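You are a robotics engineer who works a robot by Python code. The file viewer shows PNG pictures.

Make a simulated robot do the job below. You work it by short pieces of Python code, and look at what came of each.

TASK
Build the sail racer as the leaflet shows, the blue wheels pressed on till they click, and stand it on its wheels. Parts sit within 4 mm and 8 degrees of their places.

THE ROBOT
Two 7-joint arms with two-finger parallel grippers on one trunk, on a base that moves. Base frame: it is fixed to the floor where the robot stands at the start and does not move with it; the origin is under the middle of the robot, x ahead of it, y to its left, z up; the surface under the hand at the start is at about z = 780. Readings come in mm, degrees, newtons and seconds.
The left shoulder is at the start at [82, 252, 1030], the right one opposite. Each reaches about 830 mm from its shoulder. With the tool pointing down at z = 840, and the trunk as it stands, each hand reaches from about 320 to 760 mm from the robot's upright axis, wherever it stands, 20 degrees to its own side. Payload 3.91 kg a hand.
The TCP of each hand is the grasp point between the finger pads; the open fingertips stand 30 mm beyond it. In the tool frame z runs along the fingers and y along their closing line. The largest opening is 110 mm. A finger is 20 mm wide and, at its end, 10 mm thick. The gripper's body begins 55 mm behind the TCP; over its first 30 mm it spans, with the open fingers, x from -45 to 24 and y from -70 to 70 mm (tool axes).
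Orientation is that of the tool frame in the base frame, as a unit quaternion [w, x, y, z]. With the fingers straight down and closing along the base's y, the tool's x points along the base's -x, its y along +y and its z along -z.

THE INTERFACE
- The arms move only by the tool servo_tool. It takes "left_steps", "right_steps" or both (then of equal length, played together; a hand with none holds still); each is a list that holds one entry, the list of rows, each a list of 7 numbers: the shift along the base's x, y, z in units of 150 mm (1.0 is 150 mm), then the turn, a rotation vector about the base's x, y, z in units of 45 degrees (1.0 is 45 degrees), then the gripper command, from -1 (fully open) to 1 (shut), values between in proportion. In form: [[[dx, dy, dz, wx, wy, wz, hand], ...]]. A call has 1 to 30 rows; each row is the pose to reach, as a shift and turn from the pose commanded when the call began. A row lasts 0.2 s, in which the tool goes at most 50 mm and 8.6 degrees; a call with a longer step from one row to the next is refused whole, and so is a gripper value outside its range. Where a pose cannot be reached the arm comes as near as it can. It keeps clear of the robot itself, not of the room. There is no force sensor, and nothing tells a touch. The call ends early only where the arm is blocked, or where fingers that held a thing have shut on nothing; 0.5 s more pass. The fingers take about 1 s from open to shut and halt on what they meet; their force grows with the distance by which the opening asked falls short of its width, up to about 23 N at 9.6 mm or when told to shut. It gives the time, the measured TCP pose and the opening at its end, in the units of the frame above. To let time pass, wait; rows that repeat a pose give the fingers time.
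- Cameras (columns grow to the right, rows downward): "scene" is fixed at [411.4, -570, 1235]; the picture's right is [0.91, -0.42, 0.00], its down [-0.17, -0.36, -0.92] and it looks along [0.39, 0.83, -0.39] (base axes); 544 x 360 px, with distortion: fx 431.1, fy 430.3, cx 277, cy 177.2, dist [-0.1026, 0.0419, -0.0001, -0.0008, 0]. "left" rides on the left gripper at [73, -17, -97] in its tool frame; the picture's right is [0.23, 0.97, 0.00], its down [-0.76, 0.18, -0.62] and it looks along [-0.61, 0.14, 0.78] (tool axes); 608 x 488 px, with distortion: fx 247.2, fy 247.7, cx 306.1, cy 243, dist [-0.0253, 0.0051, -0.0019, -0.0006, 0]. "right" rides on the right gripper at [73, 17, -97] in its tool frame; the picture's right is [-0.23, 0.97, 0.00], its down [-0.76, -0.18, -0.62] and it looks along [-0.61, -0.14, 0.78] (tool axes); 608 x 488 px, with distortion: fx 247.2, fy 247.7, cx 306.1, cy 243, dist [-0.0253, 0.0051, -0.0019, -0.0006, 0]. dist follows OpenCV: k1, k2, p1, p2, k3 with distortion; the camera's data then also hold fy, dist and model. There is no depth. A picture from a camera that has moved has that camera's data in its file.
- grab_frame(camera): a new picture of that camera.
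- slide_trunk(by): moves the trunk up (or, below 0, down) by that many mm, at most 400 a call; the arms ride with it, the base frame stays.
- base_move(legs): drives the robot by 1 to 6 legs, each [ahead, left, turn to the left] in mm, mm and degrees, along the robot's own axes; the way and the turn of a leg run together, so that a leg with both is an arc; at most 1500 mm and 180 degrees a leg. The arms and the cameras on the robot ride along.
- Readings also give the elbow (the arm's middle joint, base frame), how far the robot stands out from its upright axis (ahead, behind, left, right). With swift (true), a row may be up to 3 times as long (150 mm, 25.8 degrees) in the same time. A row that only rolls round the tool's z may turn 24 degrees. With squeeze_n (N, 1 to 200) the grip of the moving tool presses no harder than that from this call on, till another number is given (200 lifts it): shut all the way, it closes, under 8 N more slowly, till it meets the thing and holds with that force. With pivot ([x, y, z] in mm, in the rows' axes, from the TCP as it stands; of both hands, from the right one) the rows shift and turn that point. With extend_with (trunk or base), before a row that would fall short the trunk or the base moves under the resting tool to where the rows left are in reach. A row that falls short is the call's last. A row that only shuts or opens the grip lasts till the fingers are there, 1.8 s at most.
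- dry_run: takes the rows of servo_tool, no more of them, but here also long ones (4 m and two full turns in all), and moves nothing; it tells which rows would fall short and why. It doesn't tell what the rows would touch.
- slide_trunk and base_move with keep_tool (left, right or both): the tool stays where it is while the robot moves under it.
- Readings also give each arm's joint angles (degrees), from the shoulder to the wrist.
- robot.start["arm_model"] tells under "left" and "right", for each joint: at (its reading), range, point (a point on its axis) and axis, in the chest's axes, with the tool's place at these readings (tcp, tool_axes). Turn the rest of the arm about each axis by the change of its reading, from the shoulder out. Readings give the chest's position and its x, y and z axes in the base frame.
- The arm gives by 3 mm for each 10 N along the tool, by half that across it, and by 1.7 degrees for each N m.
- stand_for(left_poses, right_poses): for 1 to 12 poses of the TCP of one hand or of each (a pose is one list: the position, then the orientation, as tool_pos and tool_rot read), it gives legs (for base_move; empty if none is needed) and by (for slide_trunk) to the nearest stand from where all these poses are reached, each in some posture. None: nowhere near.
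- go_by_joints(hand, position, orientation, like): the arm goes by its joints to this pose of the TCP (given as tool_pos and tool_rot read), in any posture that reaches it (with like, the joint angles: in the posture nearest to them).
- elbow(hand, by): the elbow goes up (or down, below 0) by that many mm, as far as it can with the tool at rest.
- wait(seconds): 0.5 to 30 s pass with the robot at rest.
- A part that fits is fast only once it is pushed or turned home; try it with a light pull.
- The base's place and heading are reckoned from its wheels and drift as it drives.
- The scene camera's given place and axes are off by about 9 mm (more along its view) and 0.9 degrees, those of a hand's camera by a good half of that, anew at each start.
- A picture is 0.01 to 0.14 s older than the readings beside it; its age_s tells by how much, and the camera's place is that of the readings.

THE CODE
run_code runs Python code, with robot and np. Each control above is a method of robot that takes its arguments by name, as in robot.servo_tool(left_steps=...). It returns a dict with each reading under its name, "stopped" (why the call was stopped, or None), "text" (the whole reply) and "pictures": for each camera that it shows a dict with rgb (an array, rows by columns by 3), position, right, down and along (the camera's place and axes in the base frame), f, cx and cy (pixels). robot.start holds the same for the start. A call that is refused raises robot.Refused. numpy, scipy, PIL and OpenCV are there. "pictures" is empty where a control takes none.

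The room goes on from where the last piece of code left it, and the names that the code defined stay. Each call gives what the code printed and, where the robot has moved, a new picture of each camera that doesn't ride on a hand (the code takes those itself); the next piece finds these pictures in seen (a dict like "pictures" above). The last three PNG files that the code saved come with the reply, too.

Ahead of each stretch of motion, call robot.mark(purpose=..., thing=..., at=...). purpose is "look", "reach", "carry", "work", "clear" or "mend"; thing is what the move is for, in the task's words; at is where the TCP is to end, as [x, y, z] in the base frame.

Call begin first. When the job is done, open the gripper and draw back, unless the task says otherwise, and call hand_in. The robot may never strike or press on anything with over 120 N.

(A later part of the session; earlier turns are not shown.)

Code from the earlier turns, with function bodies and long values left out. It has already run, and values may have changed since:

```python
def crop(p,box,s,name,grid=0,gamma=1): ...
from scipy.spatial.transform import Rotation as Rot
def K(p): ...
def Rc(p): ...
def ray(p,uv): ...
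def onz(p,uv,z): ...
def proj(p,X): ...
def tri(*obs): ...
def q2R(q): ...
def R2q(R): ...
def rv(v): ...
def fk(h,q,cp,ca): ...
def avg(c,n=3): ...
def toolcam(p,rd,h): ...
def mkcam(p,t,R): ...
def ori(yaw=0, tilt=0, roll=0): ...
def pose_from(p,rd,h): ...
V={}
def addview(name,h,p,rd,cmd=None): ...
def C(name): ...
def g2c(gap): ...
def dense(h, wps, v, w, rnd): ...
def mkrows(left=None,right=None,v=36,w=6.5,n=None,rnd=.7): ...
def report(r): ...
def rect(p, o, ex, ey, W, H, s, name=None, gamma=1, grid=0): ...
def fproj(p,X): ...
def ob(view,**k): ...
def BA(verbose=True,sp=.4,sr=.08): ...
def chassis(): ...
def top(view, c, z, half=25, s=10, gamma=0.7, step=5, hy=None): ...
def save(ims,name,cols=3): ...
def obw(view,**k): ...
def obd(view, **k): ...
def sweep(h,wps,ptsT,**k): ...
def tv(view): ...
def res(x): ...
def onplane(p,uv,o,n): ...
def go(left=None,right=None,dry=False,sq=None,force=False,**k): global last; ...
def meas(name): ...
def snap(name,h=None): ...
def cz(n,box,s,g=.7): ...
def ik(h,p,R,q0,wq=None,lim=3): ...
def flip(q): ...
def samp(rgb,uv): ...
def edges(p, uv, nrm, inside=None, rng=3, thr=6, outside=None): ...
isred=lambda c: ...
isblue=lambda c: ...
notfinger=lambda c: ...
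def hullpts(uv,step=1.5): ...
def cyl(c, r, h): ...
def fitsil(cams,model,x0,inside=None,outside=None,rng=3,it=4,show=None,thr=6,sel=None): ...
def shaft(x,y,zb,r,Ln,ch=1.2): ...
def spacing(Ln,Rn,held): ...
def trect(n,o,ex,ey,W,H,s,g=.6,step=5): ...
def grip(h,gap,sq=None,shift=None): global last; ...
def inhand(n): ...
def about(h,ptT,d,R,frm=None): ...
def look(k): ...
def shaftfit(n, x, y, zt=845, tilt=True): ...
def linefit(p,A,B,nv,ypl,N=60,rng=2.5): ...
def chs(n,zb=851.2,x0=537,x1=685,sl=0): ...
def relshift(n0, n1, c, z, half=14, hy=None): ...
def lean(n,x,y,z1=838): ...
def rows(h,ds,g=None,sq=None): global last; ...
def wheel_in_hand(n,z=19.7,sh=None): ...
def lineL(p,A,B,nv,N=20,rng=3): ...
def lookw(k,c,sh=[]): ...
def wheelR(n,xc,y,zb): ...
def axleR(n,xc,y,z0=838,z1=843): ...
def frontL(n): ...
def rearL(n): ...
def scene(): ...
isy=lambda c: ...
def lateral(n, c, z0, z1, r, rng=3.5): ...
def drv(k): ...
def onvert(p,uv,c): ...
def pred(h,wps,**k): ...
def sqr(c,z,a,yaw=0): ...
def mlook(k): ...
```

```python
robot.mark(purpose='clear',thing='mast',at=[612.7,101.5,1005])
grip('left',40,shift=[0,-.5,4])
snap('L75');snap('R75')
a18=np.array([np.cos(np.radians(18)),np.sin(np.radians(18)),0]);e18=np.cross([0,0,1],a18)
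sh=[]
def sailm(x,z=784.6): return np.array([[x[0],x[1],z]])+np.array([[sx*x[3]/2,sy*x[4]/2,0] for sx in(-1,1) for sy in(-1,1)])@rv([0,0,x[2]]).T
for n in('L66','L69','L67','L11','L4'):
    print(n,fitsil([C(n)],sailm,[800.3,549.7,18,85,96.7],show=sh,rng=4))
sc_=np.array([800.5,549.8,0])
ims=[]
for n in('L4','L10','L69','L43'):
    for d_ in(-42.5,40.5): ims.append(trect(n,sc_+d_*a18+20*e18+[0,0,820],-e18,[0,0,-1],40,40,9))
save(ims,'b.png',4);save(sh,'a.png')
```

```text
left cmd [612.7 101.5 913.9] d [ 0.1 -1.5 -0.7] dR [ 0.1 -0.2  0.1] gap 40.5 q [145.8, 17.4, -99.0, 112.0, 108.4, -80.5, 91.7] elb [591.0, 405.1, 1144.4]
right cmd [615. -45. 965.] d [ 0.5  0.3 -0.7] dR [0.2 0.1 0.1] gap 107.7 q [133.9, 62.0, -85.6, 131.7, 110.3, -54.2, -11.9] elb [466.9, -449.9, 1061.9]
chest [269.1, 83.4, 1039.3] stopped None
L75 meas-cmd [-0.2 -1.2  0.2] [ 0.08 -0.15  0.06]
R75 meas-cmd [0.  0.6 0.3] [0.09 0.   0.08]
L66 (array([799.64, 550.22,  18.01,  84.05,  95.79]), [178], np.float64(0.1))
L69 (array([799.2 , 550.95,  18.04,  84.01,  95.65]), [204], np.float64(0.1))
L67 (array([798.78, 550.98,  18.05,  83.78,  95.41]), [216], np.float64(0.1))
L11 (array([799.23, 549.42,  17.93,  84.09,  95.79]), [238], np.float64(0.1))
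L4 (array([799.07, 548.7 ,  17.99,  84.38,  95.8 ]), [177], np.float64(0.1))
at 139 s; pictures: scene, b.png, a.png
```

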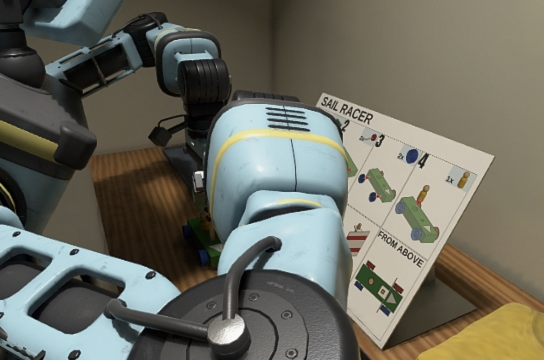

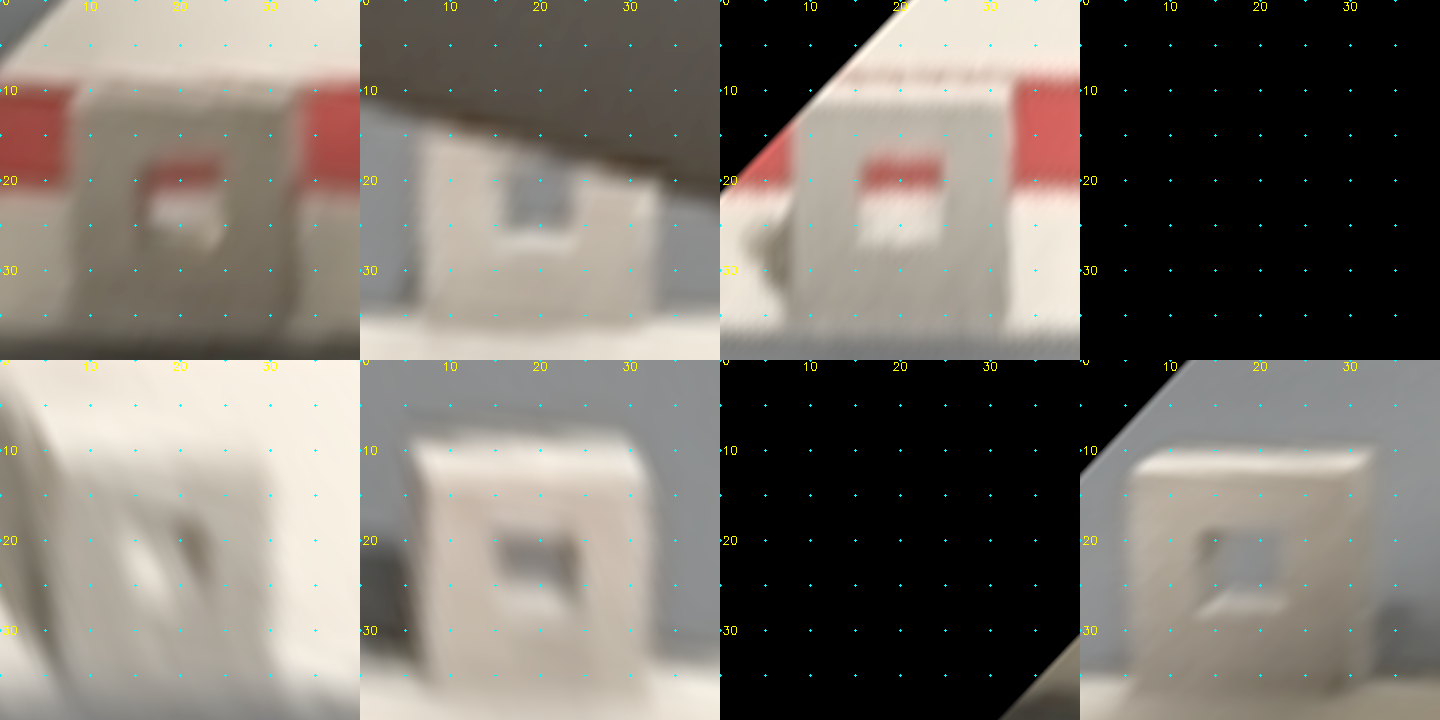

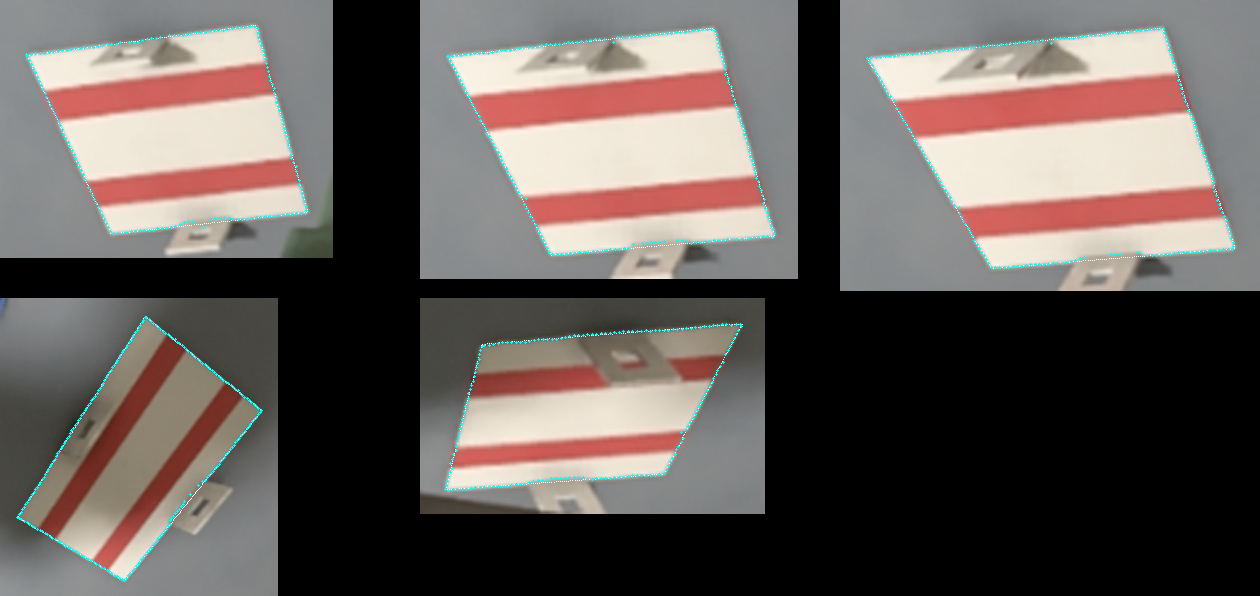

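```python
tab=np.array([799.1,550.3,0])-41*a18;gp=tab-14.1*a18+[0,0,815.3];print(gp)
wl=[([612.7,101.3,1003],None,None,24),([660,330,990],ori(-70,-15)),(gp-12*a18+[0,0,75],ori(-162,-45)),(gp+[0,0,36],None,None,16)]
pred('left',wl,w=8);go(left=wl,dry=True,w=8)
```

```text
[746.7  533.27 815.3 ]
[146.  18. -99. 112. 109. -81.  91.] elb [ 591.  407. 1148.] wr [ 613.  102. 1110.] 0.0
[151.  18. -94. 108. 116. -87.  88.] elb [ 578.  408. 1176.] wr [ 613.  102. 1173.] 0.0
[150.  25. -91. 108. 118. -95.  67.] elb [ 570.  448. 1166.] wr [ 633.  147. 1190.] 0.0
[ 147.   34.  -90.  109.  115. -103.   38.] elb [ 557.  496. 1144.] wr [ 656.  206. 1183.] 0.0
[ 145.   42.  -90.  109.  110. -111.    7.] elb [ 536.  536. 1126.] wr [ 673.  264. 1176.] 0.0
[ 146.   48.  -95.  113.   98. -112.  -21.] elb [ 514.  564. 1119.] wr [ 668.  299. 1153.] 0.0
[ 145.   56.  -99.  120.   81. -107.  -46.] elb [ 485.  595. 1102.] wr [ 648.  334. 1119.] 0.0
[ 144.   67. -104.  125.   64.  -95.  -72.] elb [ 439.  630. 1078.] wr [ 627.  385. 1081.] 0.0
[ 142.   79. -108.  126.   52.  -77.  -98.] elb [ 380.  656. 1051.] wr [ 611.  453. 1042.] 0.0
[ 138.   82. -111.  122.   46.  -63. -109.] elb [ 361.  662. 1038.] wr [ 615.  490. 1000.] 0.0
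[ 137.   81. -112.  121.   44.  -61. -108.] elb [ 366.  661. 1036.] wr [619. 492. 986.] 0.0
30 rows every row is in reach
at 139 s; pictures: scene
```

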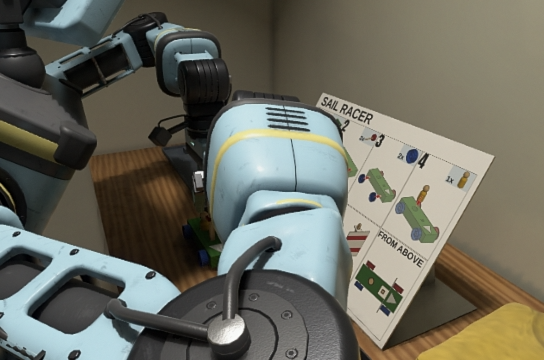

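```python
robot.mark(purpose='reach',thing='sail',at=[float(x) for x in gp])
go(left=wl,w=8)
snap('L76');snap('R76')
sh=[]
print(fitsil([C('L76')],sailm,[799.1,550.3,18,84,95.7],show=sh))
save([V['L76']['raw']['rgb'],V['R76']['raw']['rgb']],'a.png',2)
save(sh+[top('L76',tab,809.5,30,10)],'b.png',2)
```

```text
left cmd [746.7 533.3 851.3] d [-0.4  1.  -1.7] dR [ 0.1 -0.2 -0.1] gap 40.5 q [136.3, 81.7, -111.7, 120.7, 43.3, -60.4, -107.7] elb [364.1, 659.3, 1036.5]
right cmd [615. -45. 965.] d [ 0.5  1.  -0.2] dR [0.2 0.1 0.1] gap 107.7 q [133.8, 62.0, -85.7, 131.8, 110.2, -54.1, -11.9] elb [466.9, -449.9, 1061.9]
chest [269.3, 83.0, 1040.5] stopped None
L76 meas-cmd [-0.5  0.8 -1.5] [ 0.07 -0.25 -0.12]
R76 meas-cmd [-0.1  0.9  0.1] [0.09 0.02 0.11]
(array([799.48, 551.41,  18.04,  83.63,  95.37]), [232], np.float64(0.1))
at 146 s; pictures: scene, a.png, b.png
```

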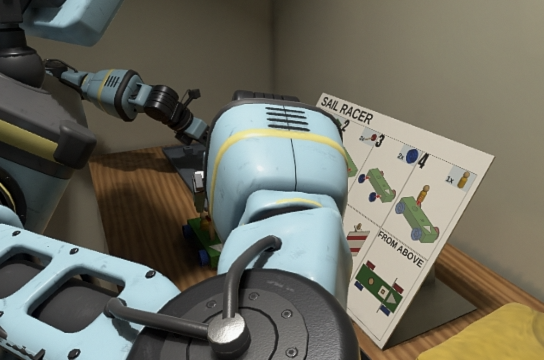

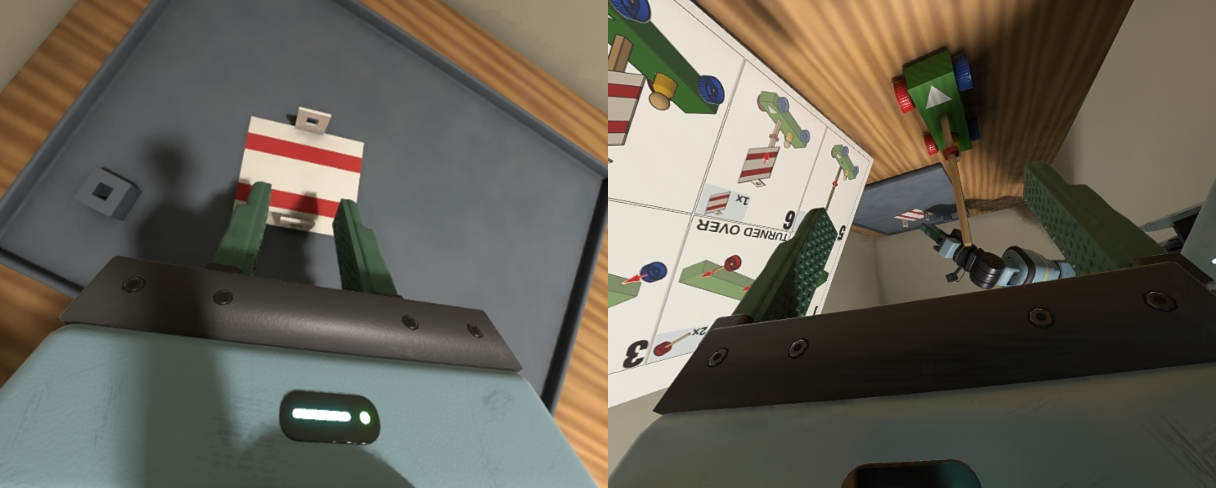

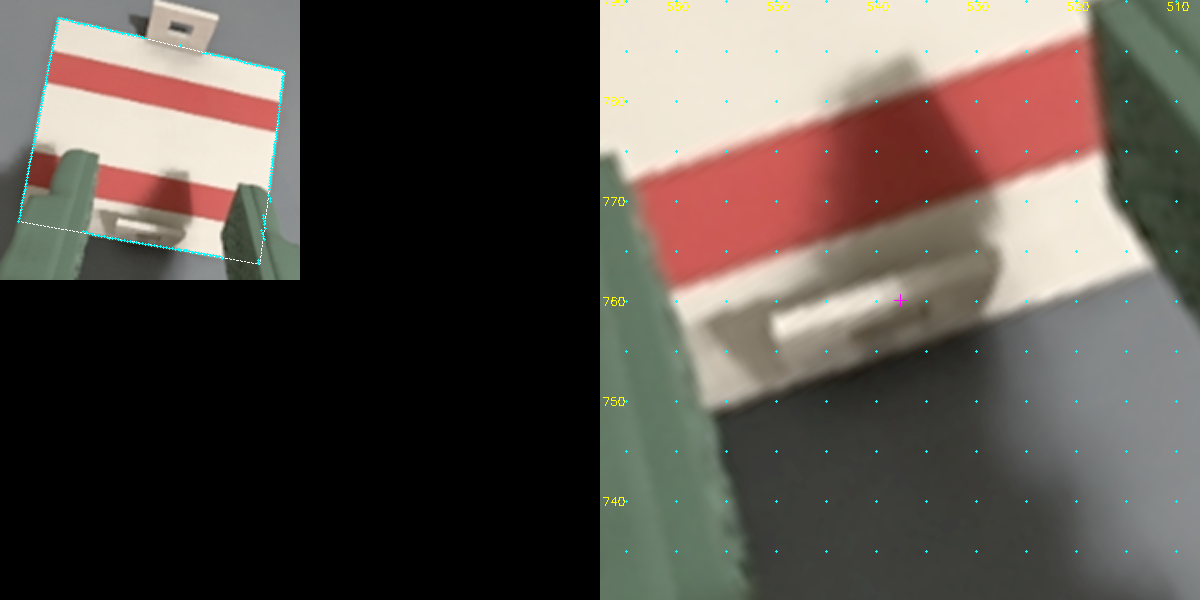

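```python
p=C('L76');print(p['position'])
cen=np.array([799.48,551.41,0])
# far tab face (inner side) and near tab top
o=cen+39*a18+15*e18+[0,0,813]
ims=[trect('L76',o,-e18,[0,0,-1],30,30,18,g=1.2), trect('L76',cen-30*a18+15*e18+[0,0,809.5],-e18,-a18,30,30,18,g=1.2)]
save(ims,'a.png',2)
save([cz('L76',(280,95,345,145),10,1.2),cz('L76',(260,195,325,245),10,1.2)],'b.png',2)
```

```text
[722.53 542.83 973.68]
at 146 s; pictures: a.png, b.png
```

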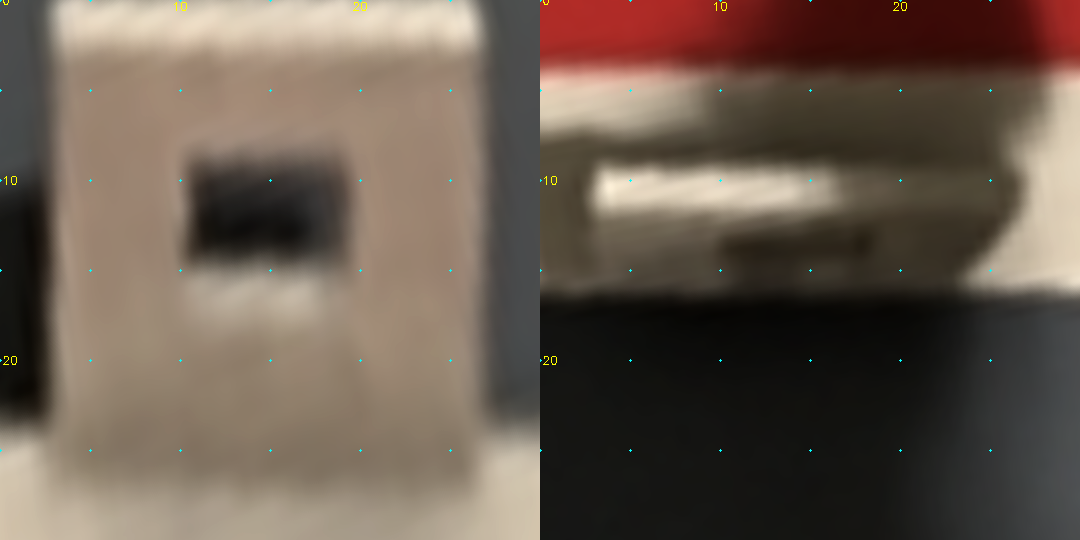

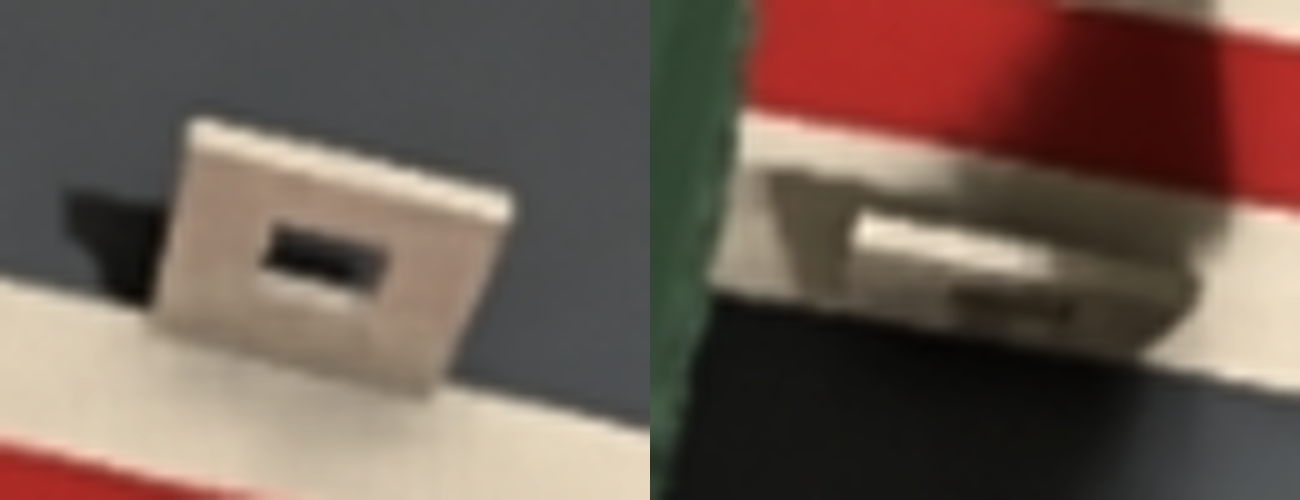

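```python
tab2=cen-40.5*a18
gp=tab2-14.1*a18+[0.2,-0.4,816.0];print(gp)
robot.mark(purpose='reach',thing='sail',at=[float(x) for x in gp])
go(left=[(gp,None,None,10)])
grip('left',0,sq=15)
snap('L77')
sh=[]
print(fitsil([C('L77')],sailm,[799.48,551.41,18,83.6,95.4],show=sh))
save([V['L77']['raw']['rgb']]+sh,'a.png',2)
```

```text
[747.75 534.14 816.  ]
left cmd [747.8 534.1 816. ] d [ 0.2 -0.6  0.1] dR [ 0.1 -0.2 -0.1] gap 40.5 q [134.9, 79.8, -116.8, 119.0, 37.8, -56.6, -102.4] elb [372.1, 655.5, 1032.6]
right cmd [615. -45. 965.] d [ 0.5  1.  -0.2] dR [0.2 0.1 0.1] gap 107.7 q [133.7, 62.0, -85.8, 131.8, 110.2, -54.1, -12.0] elb [466.9, -449.9, 1061.9]
chest [269.2, 82.9, 1040.7] stopped None
left cmd [747.8 534.1 816. ] d [ 0.2 -0.6  0.1] dR [ 0.1 -0.2 -0.1] gap 23.7 q [134.8, 79.9, -116.8, 119.0, 37.8, -56.6, -102.4] elb [372.1, 655.5, 1032.6]
right cmd [615. -45. 965.] d [ 0.5  1.  -0.2] dR [0.2 0.1 0.1] gap 107.7 q [133.7, 62.0, -85.7, 131.8, 110.2, -54.1, -12.0] elb [466.9, -449.9, 1061.9]
chest [269.2, 83.0, 1040.7] stopped None
L77 meas-cmd [ 0.9 -0.6 -0.4] [ 0.08 -0.21 -0.1 ]
(array([800.06, 550.48,  18.01,  83.62,  95.43]), [298], np.float64(0.2))
at 148 s; pictures: scene, a.png
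```

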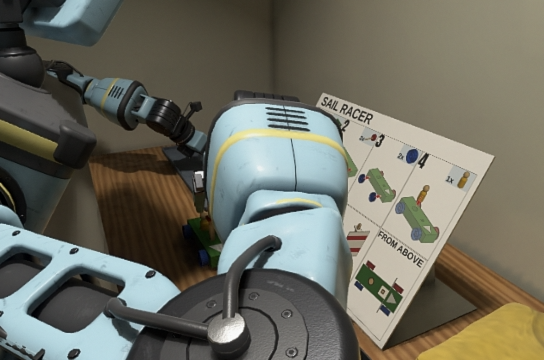

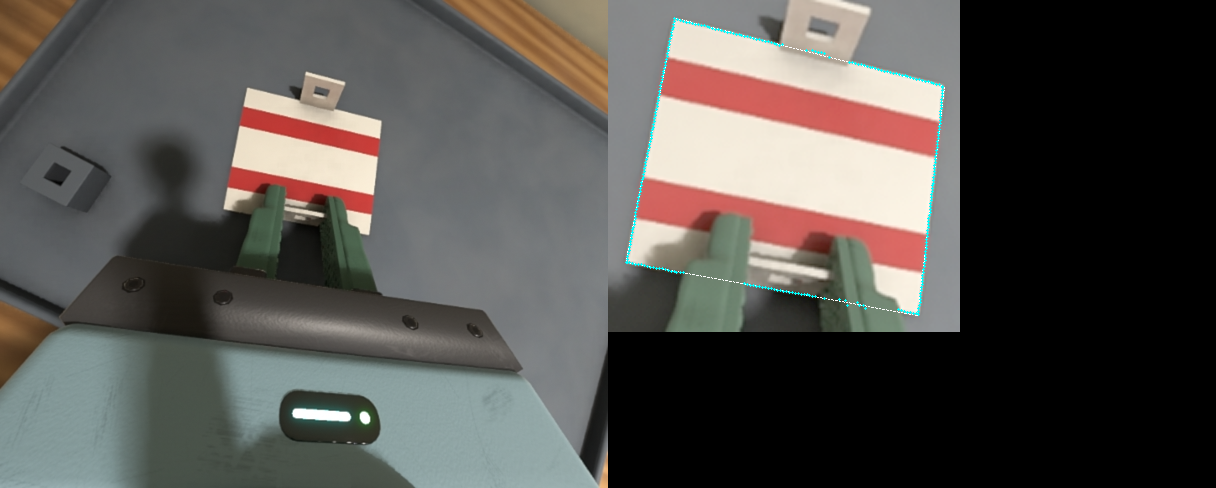

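```python
cen2=np.array([800.06,550.48,0])
ims=[]
for n,c in (('L76',cen),('L77',cen2)):
    ims.append(trect(n,c+39.3*a18+15*e18+[0,0,812.6],-e18,[0,0,-1],30,30,18,g=1.2))
save(ims,'a.png',2)
save([trect('L77',cen2-30*a18+15*e18+[0,0,809.5],-e18,-a18,30,30,18,g=1.2),cz('L77',(292,62,356,116),10,1.2)],'b.png',2)
```

```text
at 148 s; pictures: a.png, b.png
```

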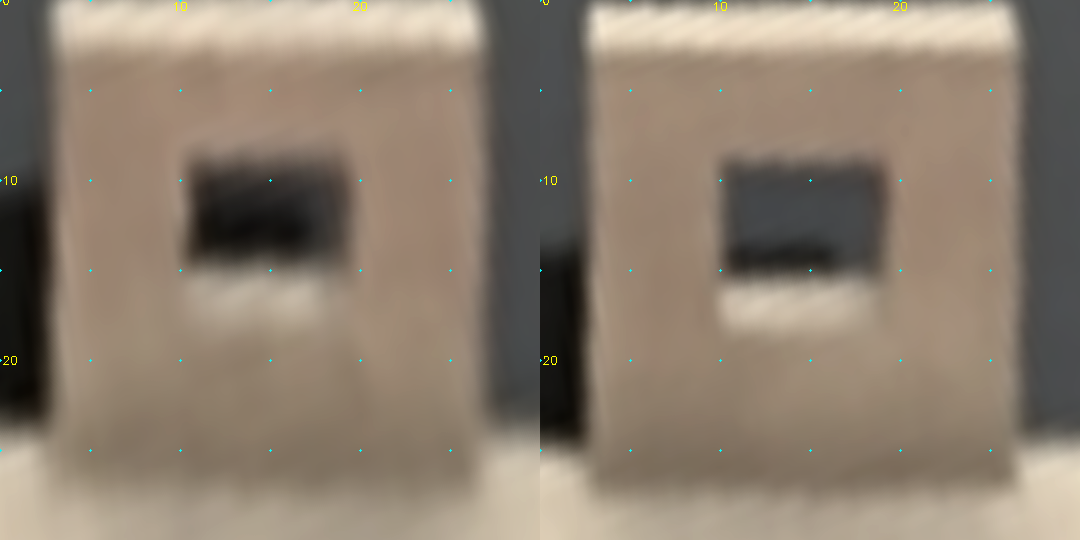

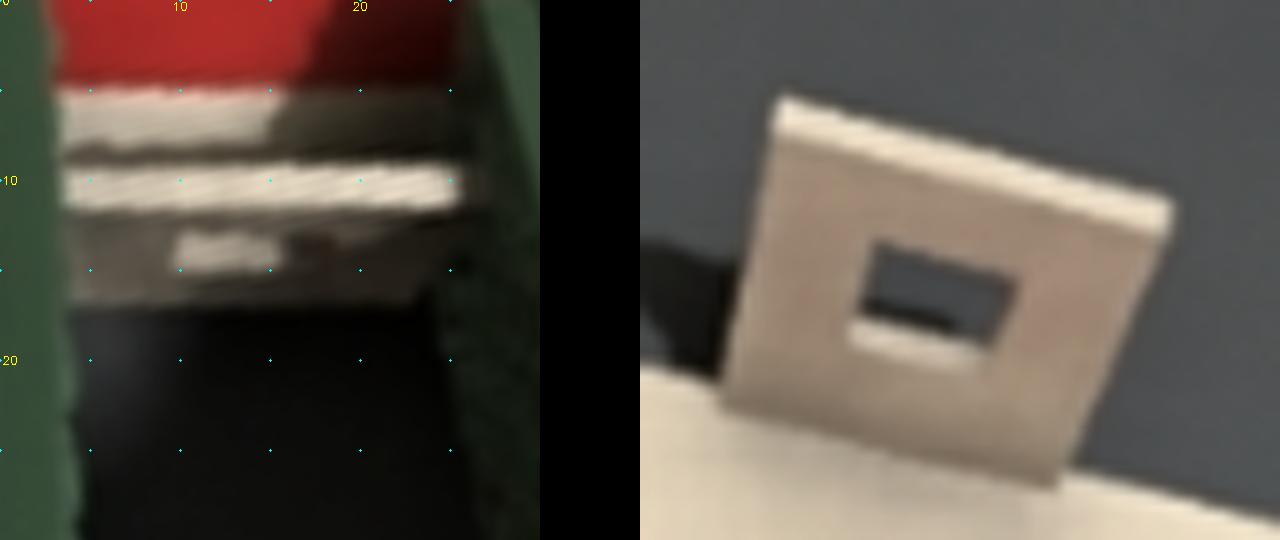

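```python
t7,R7=V['L77']['t'],V['L77']['R']
T=lambda P:(np.array(P,float)-t7)@R7
Z=np.array([0,0,1.])
hU=T(cen2-40.5*a18+.4*e18+799*Z);hL=T(cen2+40.5*a18+.4*e18+799*Z)
uT,eT,nT=a18@R7,e18@R7,Z@R7
A=np.c_[a18,Z,np.cross(a18,Z)];B=np.c_[[0,0,-1],[0,1,0],np.cross([0,0,-1],[0,1,0])]
Rs=B@A.T@R7
print(hU,hL,np.degrees(Rot.from_matrix(Rs@ori(-90,45).T).as_rotvec()))
print('offs',Rs@hU,Rs@hL)
mt=np.array([611.3,101,955.5])
hov=mt+[0,0,1.25+5]-Rs@hL;print(hov)
spts=np.vstack([T(sailm([800.06,550.48,18,83.6,95.4])),T(cen2+42*a18+809.5*Z)])
wc=[(gp+[0,0,40],None,None,16),([735,505,925],ori(-152,-28)),([672,330,1050],ori(-112,20)),(hov+[0,6,18],Rs,None,30),(hov,None,None,10)]
go(left=wc,dry=True,w=7.5)
pred('left',wc)
p=C('R76');print(p['position'],fproj(p,np.array([mt,[611.3,101,855.7],[611.3,101,810.2]])))
save([trect('R76',[626.3,101,975],[-1,0,0],[0,0,-1],30,40,14)],'a.png',1)
```

```text
[-2.16 -0.61 21.38] [54.9  -0.74 78.88] [ 0.22 -0.1  -0.01]
offs [ -0.59 -16.59 -13.66] [ -0.59 -16.59 -94.66]
[ 611.89  117.59 1056.41]
25 rows every row is in reach
[ 135.   80. -116.  119.   39.  -57. -103.] elb [ 372.  659. 1033.] wr [620. 493. 954.] 0.0
[ 141.   80. -113.  120.   50.  -64. -109.] elb [ 372.  659. 1043.] wr [ 625.  487. 1006.] 0.0
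[ 149.   72. -107.  115.   74.  -84. -108.] elb [ 410.  643. 1077.] wr [ 657.  459. 1097.] 0.0
[ 152.   65. -103.  110.   93.  -93.  -95.] elb [ 440.  623. 1103.] wr [ 676.  430. 1152.] 0.0
[ 154.   59. -100.  104.  111.  -97.  -80.] elb [ 462.  605. 1123.] wr [ 690.  409. 1194.] 0.0
[155.  55. -97. 100. 126. -96. -64.] elb [ 475.  590. 1137.] wr [ 696.  392. 1224.] 0.0
[155.  52. -95. 106. 134. -84. -48.] elb [ 484.  580. 1144.] wr [ 672.  350. 1226.] 0.0
[155.  48. -94. 114. 135. -66. -32.] elb [ 497.  564. 1155.] wr [ 638.  297. 1217.] 0.0
[156.  44. -95. 119. 131. -51. -19.] elb [ 510.  544. 1166.] wr [ 612.  255. 1200.] 0.0
[156.  43. -96. 120. 130. -49. -18.] elb [ 512.  542. 1164.] wr [ 612.  251. 1191.] 0.0
[ 585.16 -150.22  985.17] [[359.49 243.6 ]
 [342.01 152.37]
 [334.64 114.5 ]]
at 148 s; pictures: scene, a.png
```

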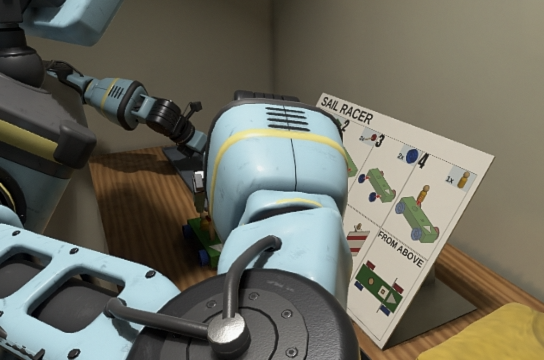

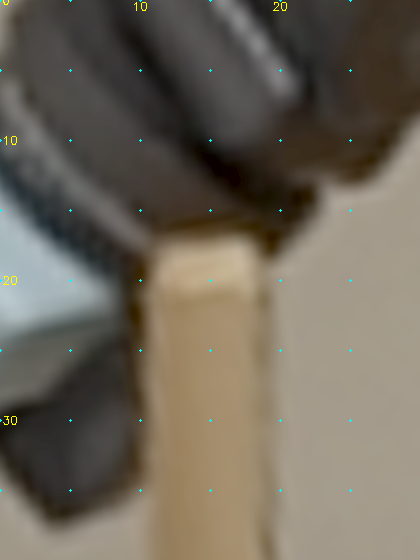

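```python
print([j['range'] for j in robot.start['arm_model']['left']['joints']] if 'joints' in robot.start['arm_model']['left'] else robot.start['arm_model']['left'])
hov=np.array([612.0,117.6,1059.0])
wc=[(gp+[0,0,40],None,None,16),([725,485,925],ori(-148,-28)),([660,310,1050],ori(-108,22)),(hov+[0,8,16],Rs,None,30),(hov,None,None,10)]
go(left=wc,dry=True,w=7.5)
pred('left',wc,w=7.5)
print(sweep('left',wc,spts,w=7.5).round())
```

```text
{'at': [27.6, 126.34, 42.63, 117.41, 137.75, -97.8, 47.29], 'range': [[-66.0, 170.0], [-23.0, 147.0], [-147.0, 147.0], [2.0, 144.0], [-164.0, 164.0], [-115.0, 115.0], [-172.0, 172.0]], 'point': [[20.0, 182.0, 0.0], [20.0, 252.0, 0.0], [-7.4, 332.4, 52.4], [-59.4, 508.0, 199.5], [-13.9, 452.5, 273.1], [86.5, 300.6, 375.4], [117.4, 300.6, 329.9]], 'axis': [[0.0, -1.0, 0.0], [0.8862, 0.0, 0.4633], [0.2746, -0.8055, -0.5252], [0.8748, 0.436, -0.2114], [-0.4808, 0.7271, -0.49], [-0.6072, -0.6793, -0.4121], [-0.5614, -0.0002, 0.8276]], 'slides': [False, False, False, False, False, False, False], 'tcp': [193.2, 300.6, 218.2], 'tool_axes': [[-0.8276, -0.0015, -0.5614], [-0.0013, 1.0, -0.0007], [0.5614, 0.0002, -0.8276]]}
25 rows every row is in reach
[ 135.   80. -116.  119.   39.  -57. -103.] elb [ 372.  659. 1033.] wr [620. 493. 954.] 0.0
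[ 141.   80. -113.  121.   49.  -65. -107.] elb [ 373.  658. 1044.] wr [ 624.  483. 1006.] 0.0
[ 149.   70. -107.  117.   75.  -87.  -99.] elb [ 420.  638. 1082.] wr [ 651.  434. 1099.] 0.0
[ 152.   62. -101.  111.   97.  -95.  -84.] elb [ 450.  616. 1109.] wr [ 670.  406. 1159.] 0.0
[154.  57. -98. 106. 117. -96. -68.] elb [ 468.  599. 1128.] wr [ 681.  388. 1203.] 0.0
[154.  54. -95. 105. 131. -89. -51.] elb [ 478.  588. 1138.] wr [ 677.  368. 1225.] 0.0
[154.  51. -93. 112. 134. -73. -36.] elb [ 491.  573. 1146.] wr [ 648.  318. 1221.] 0.0
[155.  45. -93. 118. 132. -55. -21.] elb [ 508.  550. 1160.] wr [ 616.  265. 1209.] 0.0
[154.  43. -94. 120. 130. -50. -18.] elb [ 514.  542. 1161.] wr [ 612.  251. 1194.] 0.0
[[ 745.  493.  789.  854.  609.  814.]
 [ 745.  493.  800.  854.  609.  825.]
 [ 744.  492.  815.  853.  609.  840.]
 [ 738.  485.  829.  849.  604.  855.]
 [ 725.  472.  843.  840.  593.  868.]
 [ 711.  456.  857.  828.  579.  881.]
 [ 698.  439.  867.  816.  561.  896.]
 [ 685.  419.  874.  805.  540.  913.]
 [ 673.  399.  880.  792.  516.  928.]
 [ 661.  379.  888.  780.  491.  944.]
 [ 650.  359.  896.  767.  464.  959.]
 [ 639.  339.  906.  754.  436.  974.]
 [ 629.  320.  917.  740.  407.  990.]
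 [ 620.  300.  929.  727.  378. 1005.]
 [ 611.  281.  942.  714.  352. 1019.]
 [ 603.  257.  950.  704.  322. 1029.]
 [ 596.  231.  954.  696.  290. 1035.]
 [ 590.  204.  958.  688.  257. 1041.]
 [ 583.  177.  963.  681.  224. 1046.]
 [ 577.  151.  967.  674.  191. 1051.]
 [ 571.  124.  973.  667.  157. 1057.]
 [ 566.  102.  975.  662.  130. 1059.]
 [ 564.   91.  971.  660.  116. 1055.]
 [ 564.   88.  965.  660.  113. 1049.]
 [ 564.   87.  963.  660.  112. 1047.]]
at 148 s; pictures: scene
```

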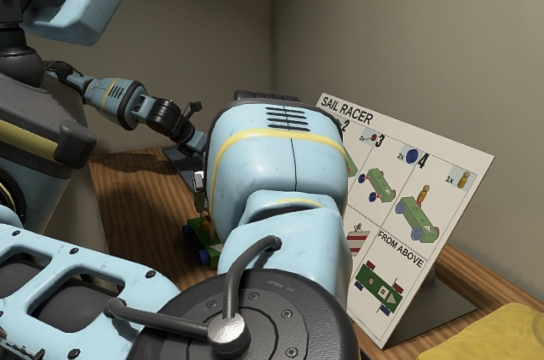

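```python
robot.mark(purpose='carry',thing='sail',at=[612.0,117.6,952.5])
go(left=wc,w=7.5)
snap('L78');snap('R78')
save([V['L78']['raw']['rgb'],V['R78']['raw']['rgb']],'a.png',2)
save([cz('L77',(285,55,365,135),7,1.0),cz('L78',(285,55,365,135),7,.7)],'b.png',2)
save([trect('R78',[636.3,101,985],[-1,0,0],[0,0,-1],50,50,12)],'c.png',1)
```

```text
left cmd [ 612.   117.6 1059. ] d [-0.7 -1.1  0. ] dR [-0.1 -0.1 -0.1] gap 23.7 q [150.8, 43.7, -90.1, 119.8, 126.8, -52.3, -15.7] elb [520.6, 542.0, 1145.0]
right cmd [615. -45. 965.] d [ 0.4  1.  -0.3] dR [0.2 0.1 0.1] gap 107.7 q [133.7, 62.0, -85.8, 131.8, 110.1, -54.0, -12.0] elb [464.3, -450.9, 1062.3]
chest [269.2, 83.0, 1041.0] stopped None
L78 meas-cmd [-0.1 -0.9  0.1] [-0.12 -0.16 -0.12]
R78 meas-cmd [-0.1  0.9 -0.3] [0.09 0.03 0.12]
at 154 s; pictures: scene, a.png, b.png, c.png
```

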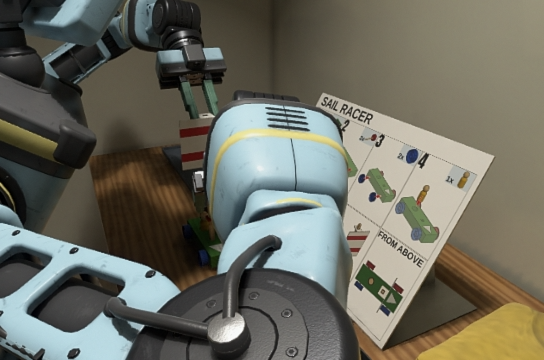

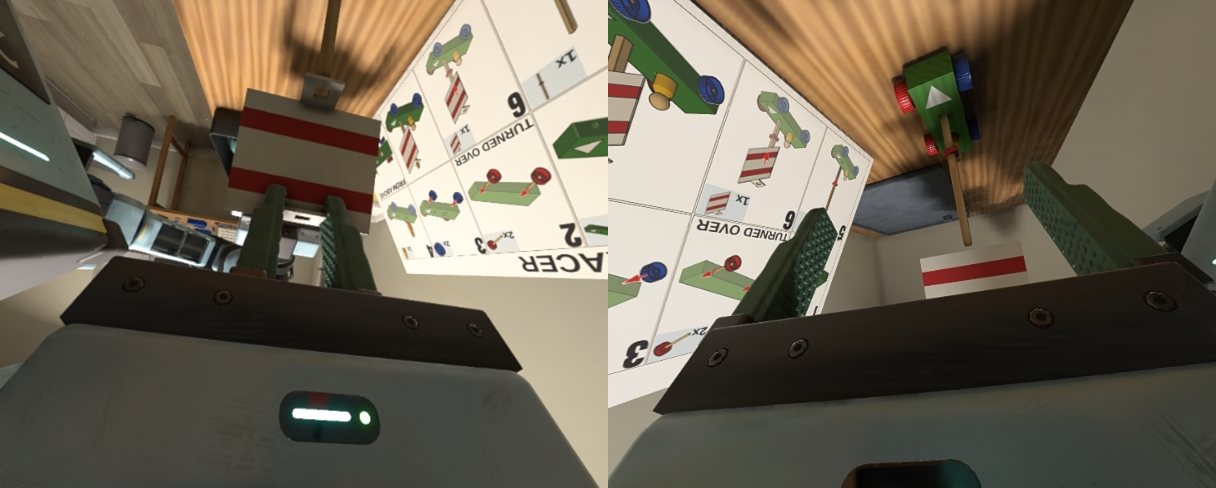

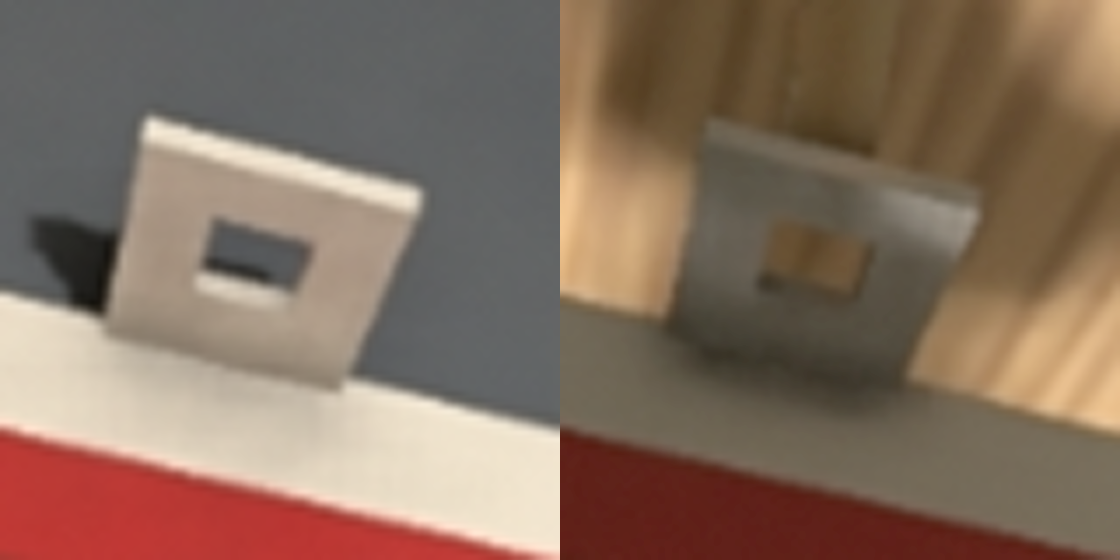

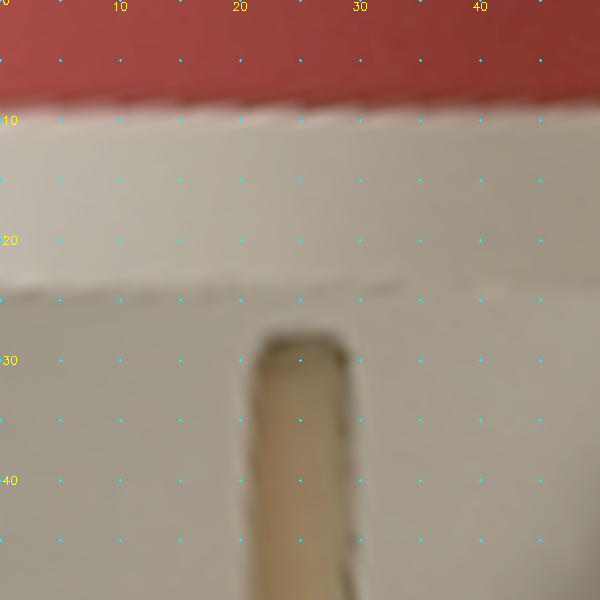

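```python
def sailW(n): 
    t,R=V[n]['t'],V[n]['R'];return t+R@hU,t+R@hL
print(sailW('L78'),C('L78')['position'])
u,l=sailW('L78')
ims=[trect('L78',[l[0]+20,105,985],[-1,0,0],[0,0,-1],40,75,9,g=.8),trect('R78',[l[0]+20,101,985],[-1,0,0],[0,0,-1],40,75,9,g=.8)]
save(ims,'a.png',2)
save([trect('R78',[l[0]+60,l[1]-15.5,1000],[-1,0,0],[0,0,-1],120,45,10,g=1.)],'b.png',1)
def prof(n,y,z0,z1,x0,x1,s=10):
    im=rect(C(n),[x0,y,z1],[1,0,0],[0,0,-1],x1-x0,z1-z0,s,gamma=1).astype(float).mean(0)
    return x0+(np.arange(len(im))+.5)/s,im
def edg(n,y,z0,z1,xc,w=2.5,ch=None):
    x,im=prof(n,y,z0,z1,xc-w-1,xc+w+1)
    g=np.linalg.norm(np.gradient(im,axis=0),axis=1) if ch is None else np.abs(np.gradient(im@ch))
    g[:10]=0;g[-10:]=0;i=g.argmax();m=(g>.6*g[i])&(abs(np.arange(len(g))-i)<12);return (x[m]*g[m]).sum()/g[m].sum()
for n in('L78','R78'):
    for z in (915,925,935,943):
        a_,b_=edg(n,101,z,z+8,607.2),edg(n,101,z,z+8,615.4);print(n,z,round(a_,2),round(b_,2),round((a_+b_)/2,2),round(b_-a_,2))
a_,b_=edg('R78',l[1]-15.5,980,987,l[0]-47.7),edg('R78',l[1]-15.5,980,987,l[0]+47.7);print(a_,b_,(a_+b_)/2,b_-a_)
```

```text
(array([ 611.3 ,  100.1 , 1045.44]), array([611.52,  99.93, 964.44])) [ 596.43  240.71 1078.52]
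L78 915 606.99 615.46 611.22 8.47
L78 925 606.96 615.41 611.18 8.45
L78 935 606.9 615.75 611.32 8.85
L78 943 606.85 615.8 611.33 8.95
R78 915 607.11 615.76 611.44 8.65
R78 925 607.76 615.49 611.62 7.73
R78 935 606.6 615.7 611.15 9.1
R78 943 606.71 615.65 611.18 8.94
564.2729757520582 658.826314236359 611.5496449942086 94.55333848430087
at 154 s; pictures: a.png, b.png
```

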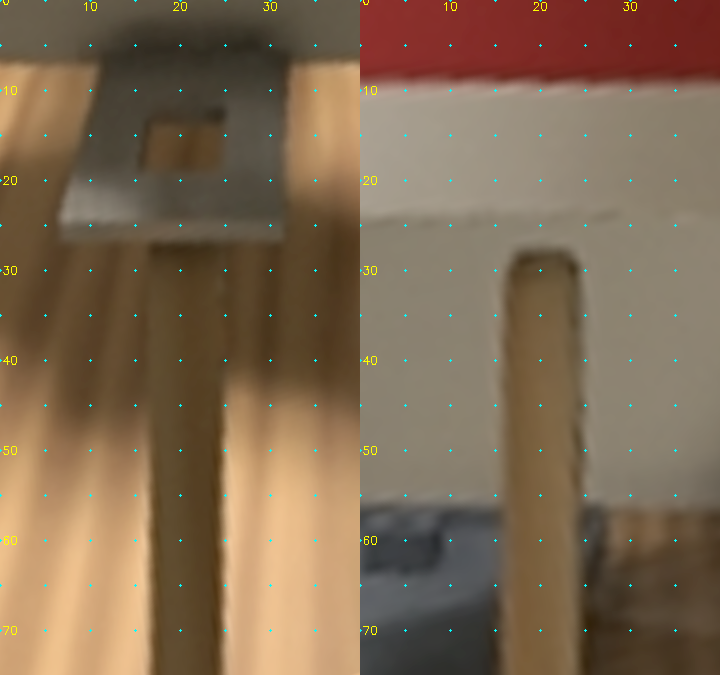

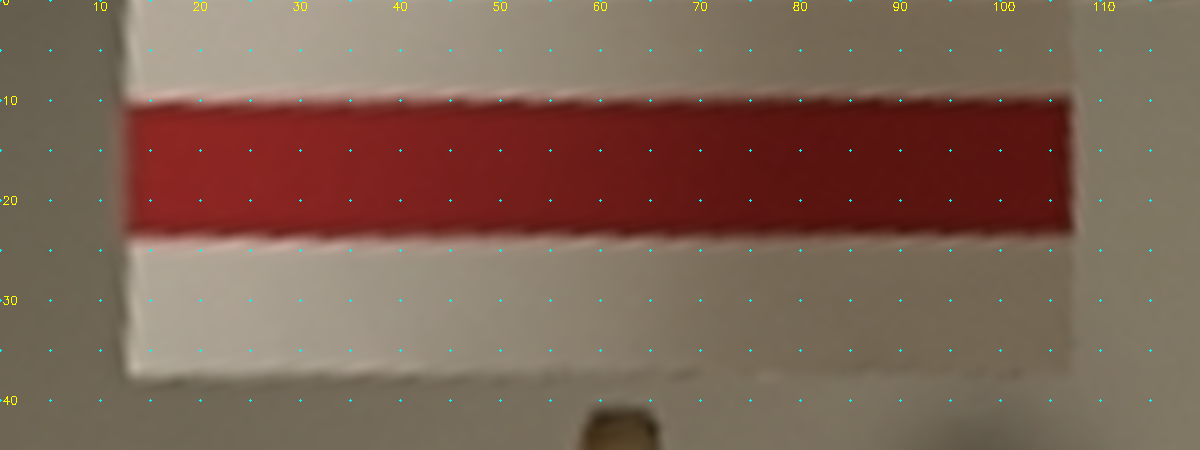

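```python
rows('left',[[-0.2,0.5,-3.6]])
snap('L79');snap('R79')
u,l=sailW('L79');print(u,l)
ims=[trect('L79',[l[0]+15,l[1]-15,l[2]+1.25],[-1,0,0],[0,1,0],30,45,14,g=.7),trect('R79',[l[0]+15,101,980],[-1,0,0],[0,0,-1],30,45,14,g=.8)]
save(ims,'a.png',2)
```

```text
left cmd [ 611.8  118.1 1055.4] d [ 0.2 -0.3 -0.4] dR [-0.1 -0.2  0.1] gap 23.7 q [150.4, 43.9, -90.3, 120.2, 126.3, -52.0, -15.7] elb [521.5, 545.4, 1143.5]
right cmd [615. -45. 965.] d [ 0.5  1.  -0.3] dR [0.2 0.1 0.1] gap 107.7 q [133.7, 62.0, -85.8, 131.8, 110.1, -54.0, -12.0] elb [464.3, -450.9, 1062.3]
chest [269.2, 83.1, 1041.0] stopped None
L79 meas-cmd [ 0.1  0.  -0.7] [-0.1  -0.25 -0.08]
R79 meas-cmd [-0.1  0.9 -0.3] [0.09 0.03 0.12]
[ 611.33  101.49 1041.05] [611.69 101.34 960.05]
at 154 s; pictures: scene, a.png
```

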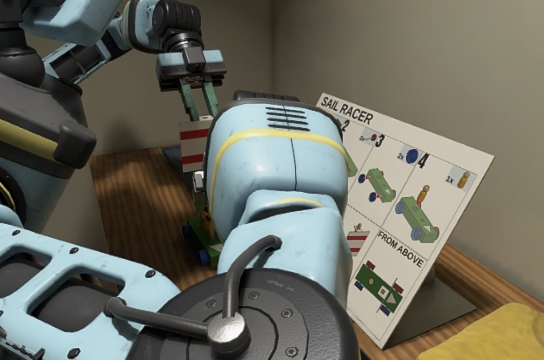

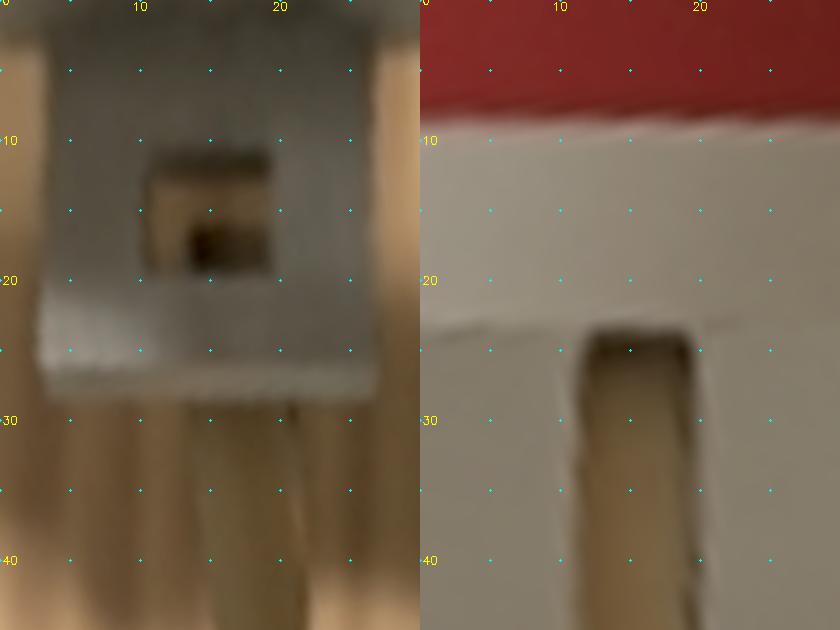

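```python
rows('left',[[-0.5,-0.6,-0.5],[-0.5,-0.6,-4],[-0.5,-0.6,-8]])
snap('L80');snap('R80')
u,l=sailW('L80');print(u,l)
ims=[trect('L80',[l[0]+15,l[1]-15,l[2]+1.25],[-1,0,0],[0,1,0],30,45,14,g=.7),trect('R80',[l[0]+15,101,980],[-1,0,0],[0,0,-1],30,45,14,g=.8)]
save(ims,'a.png',2)
```

```text
left cmd [ 611.3  117.5 1047.4] d [0.4 1.6 0.6] dR [-0.2 -0.2  0. ] gap 23.7 q [149.8, 44.2, -90.7, 121.0, 125.4, -51.3, -15.5] elb [521.4, 546.5, 1141.9]
right cmd [615. -45. 965.] d [ 0.6  1.1 -0.3] dR [0.2 0.1 0.1] gap 107.7 q [133.7, 62.0, -85.8, 131.8, 110.1, -54.0, -12.0] elb [464.3, -450.9, 1062.3]
chest [269.3, 83.1, 1041.0] stopped None
L80 meas-cmd [0.2 1.5 0.5] [-0.16 -0.12 -0.03]
R80 meas-cmd [ 0.   1.3 -0.4] [0.07 0.04 0.11]
[ 610.95  102.36 1034.27] [611.12 102.13 953.27]
at 155 s; pictures: scene, a.png
```

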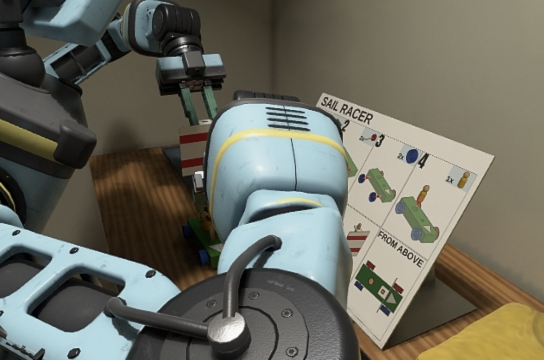

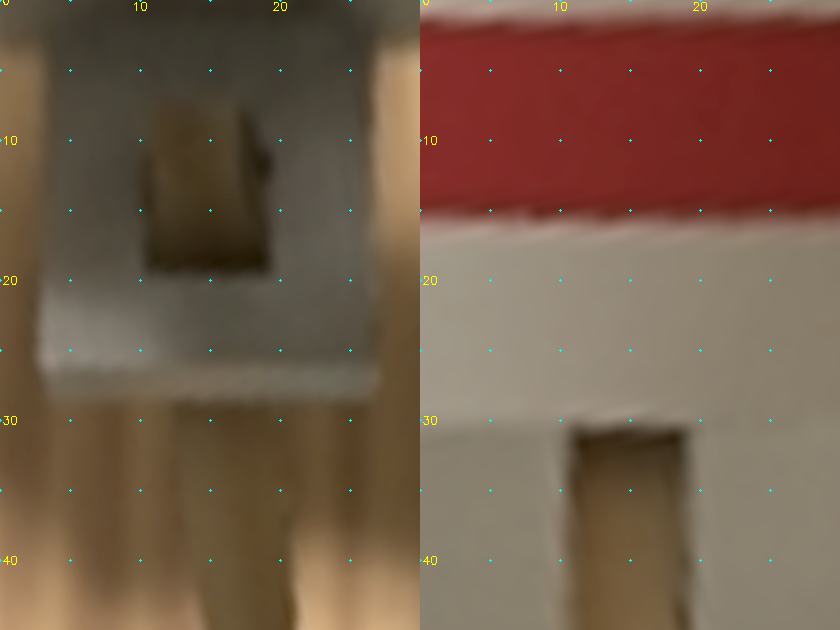

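```python
rows('left',[[0.1,-0.1,-z] for z in (5,14,26,39,52,63,70,72.5)])
snap('L81');snap('R81')
u,l=sailW('L81');print(u,l)
ims=[trect('L81',[u[0]+15,u[1],u[2]+12],[-1,0,0],[0,0,-1],30,45,14,g=.7),trect('L81',[l[0]+15,l[1]-15,l[2]+1.25],[-1,0,0],[0,1,0],30,45,14,g=.7)]
save(ims,'a.png',2)
save([V['L81']['raw']['rgb'],V['R81']['raw']['rgb']],'b.png',2)
```

```text
left cmd [611.4 117.4 974.9] d [ 0.5  1.1 -0. ] dR [-0.1 -0.1 -0.1] gap 23.7 q [143.7, 45.2, -96.7, 125.9, 115.6, -43.9, -14.9] elb [529.4, 550.0, 1113.9]
right cmd [615. -45. 965.] d [ 0.5  1.  -0.2] dR [0.2 0.1 0.1] gap 107.7 q [133.7, 62.0, -85.8, 131.8, 110.1, -54.0, -12.0] elb [464.3, -450.9, 1062.3]
chest [268.7, 84.6, 1042.1] stopped None
L81 meas-cmd [ 0.8  0.9 -0.4] [-0.12 -0.19 -0.11]
R81 meas-cmd [-0.   1.3 -0.4] [0.07 0.04 0.11]
[611.62 101.68 960.84] [611.89 101.52 879.84]
at 157 s; pictures: scene, a.png, b.png
```

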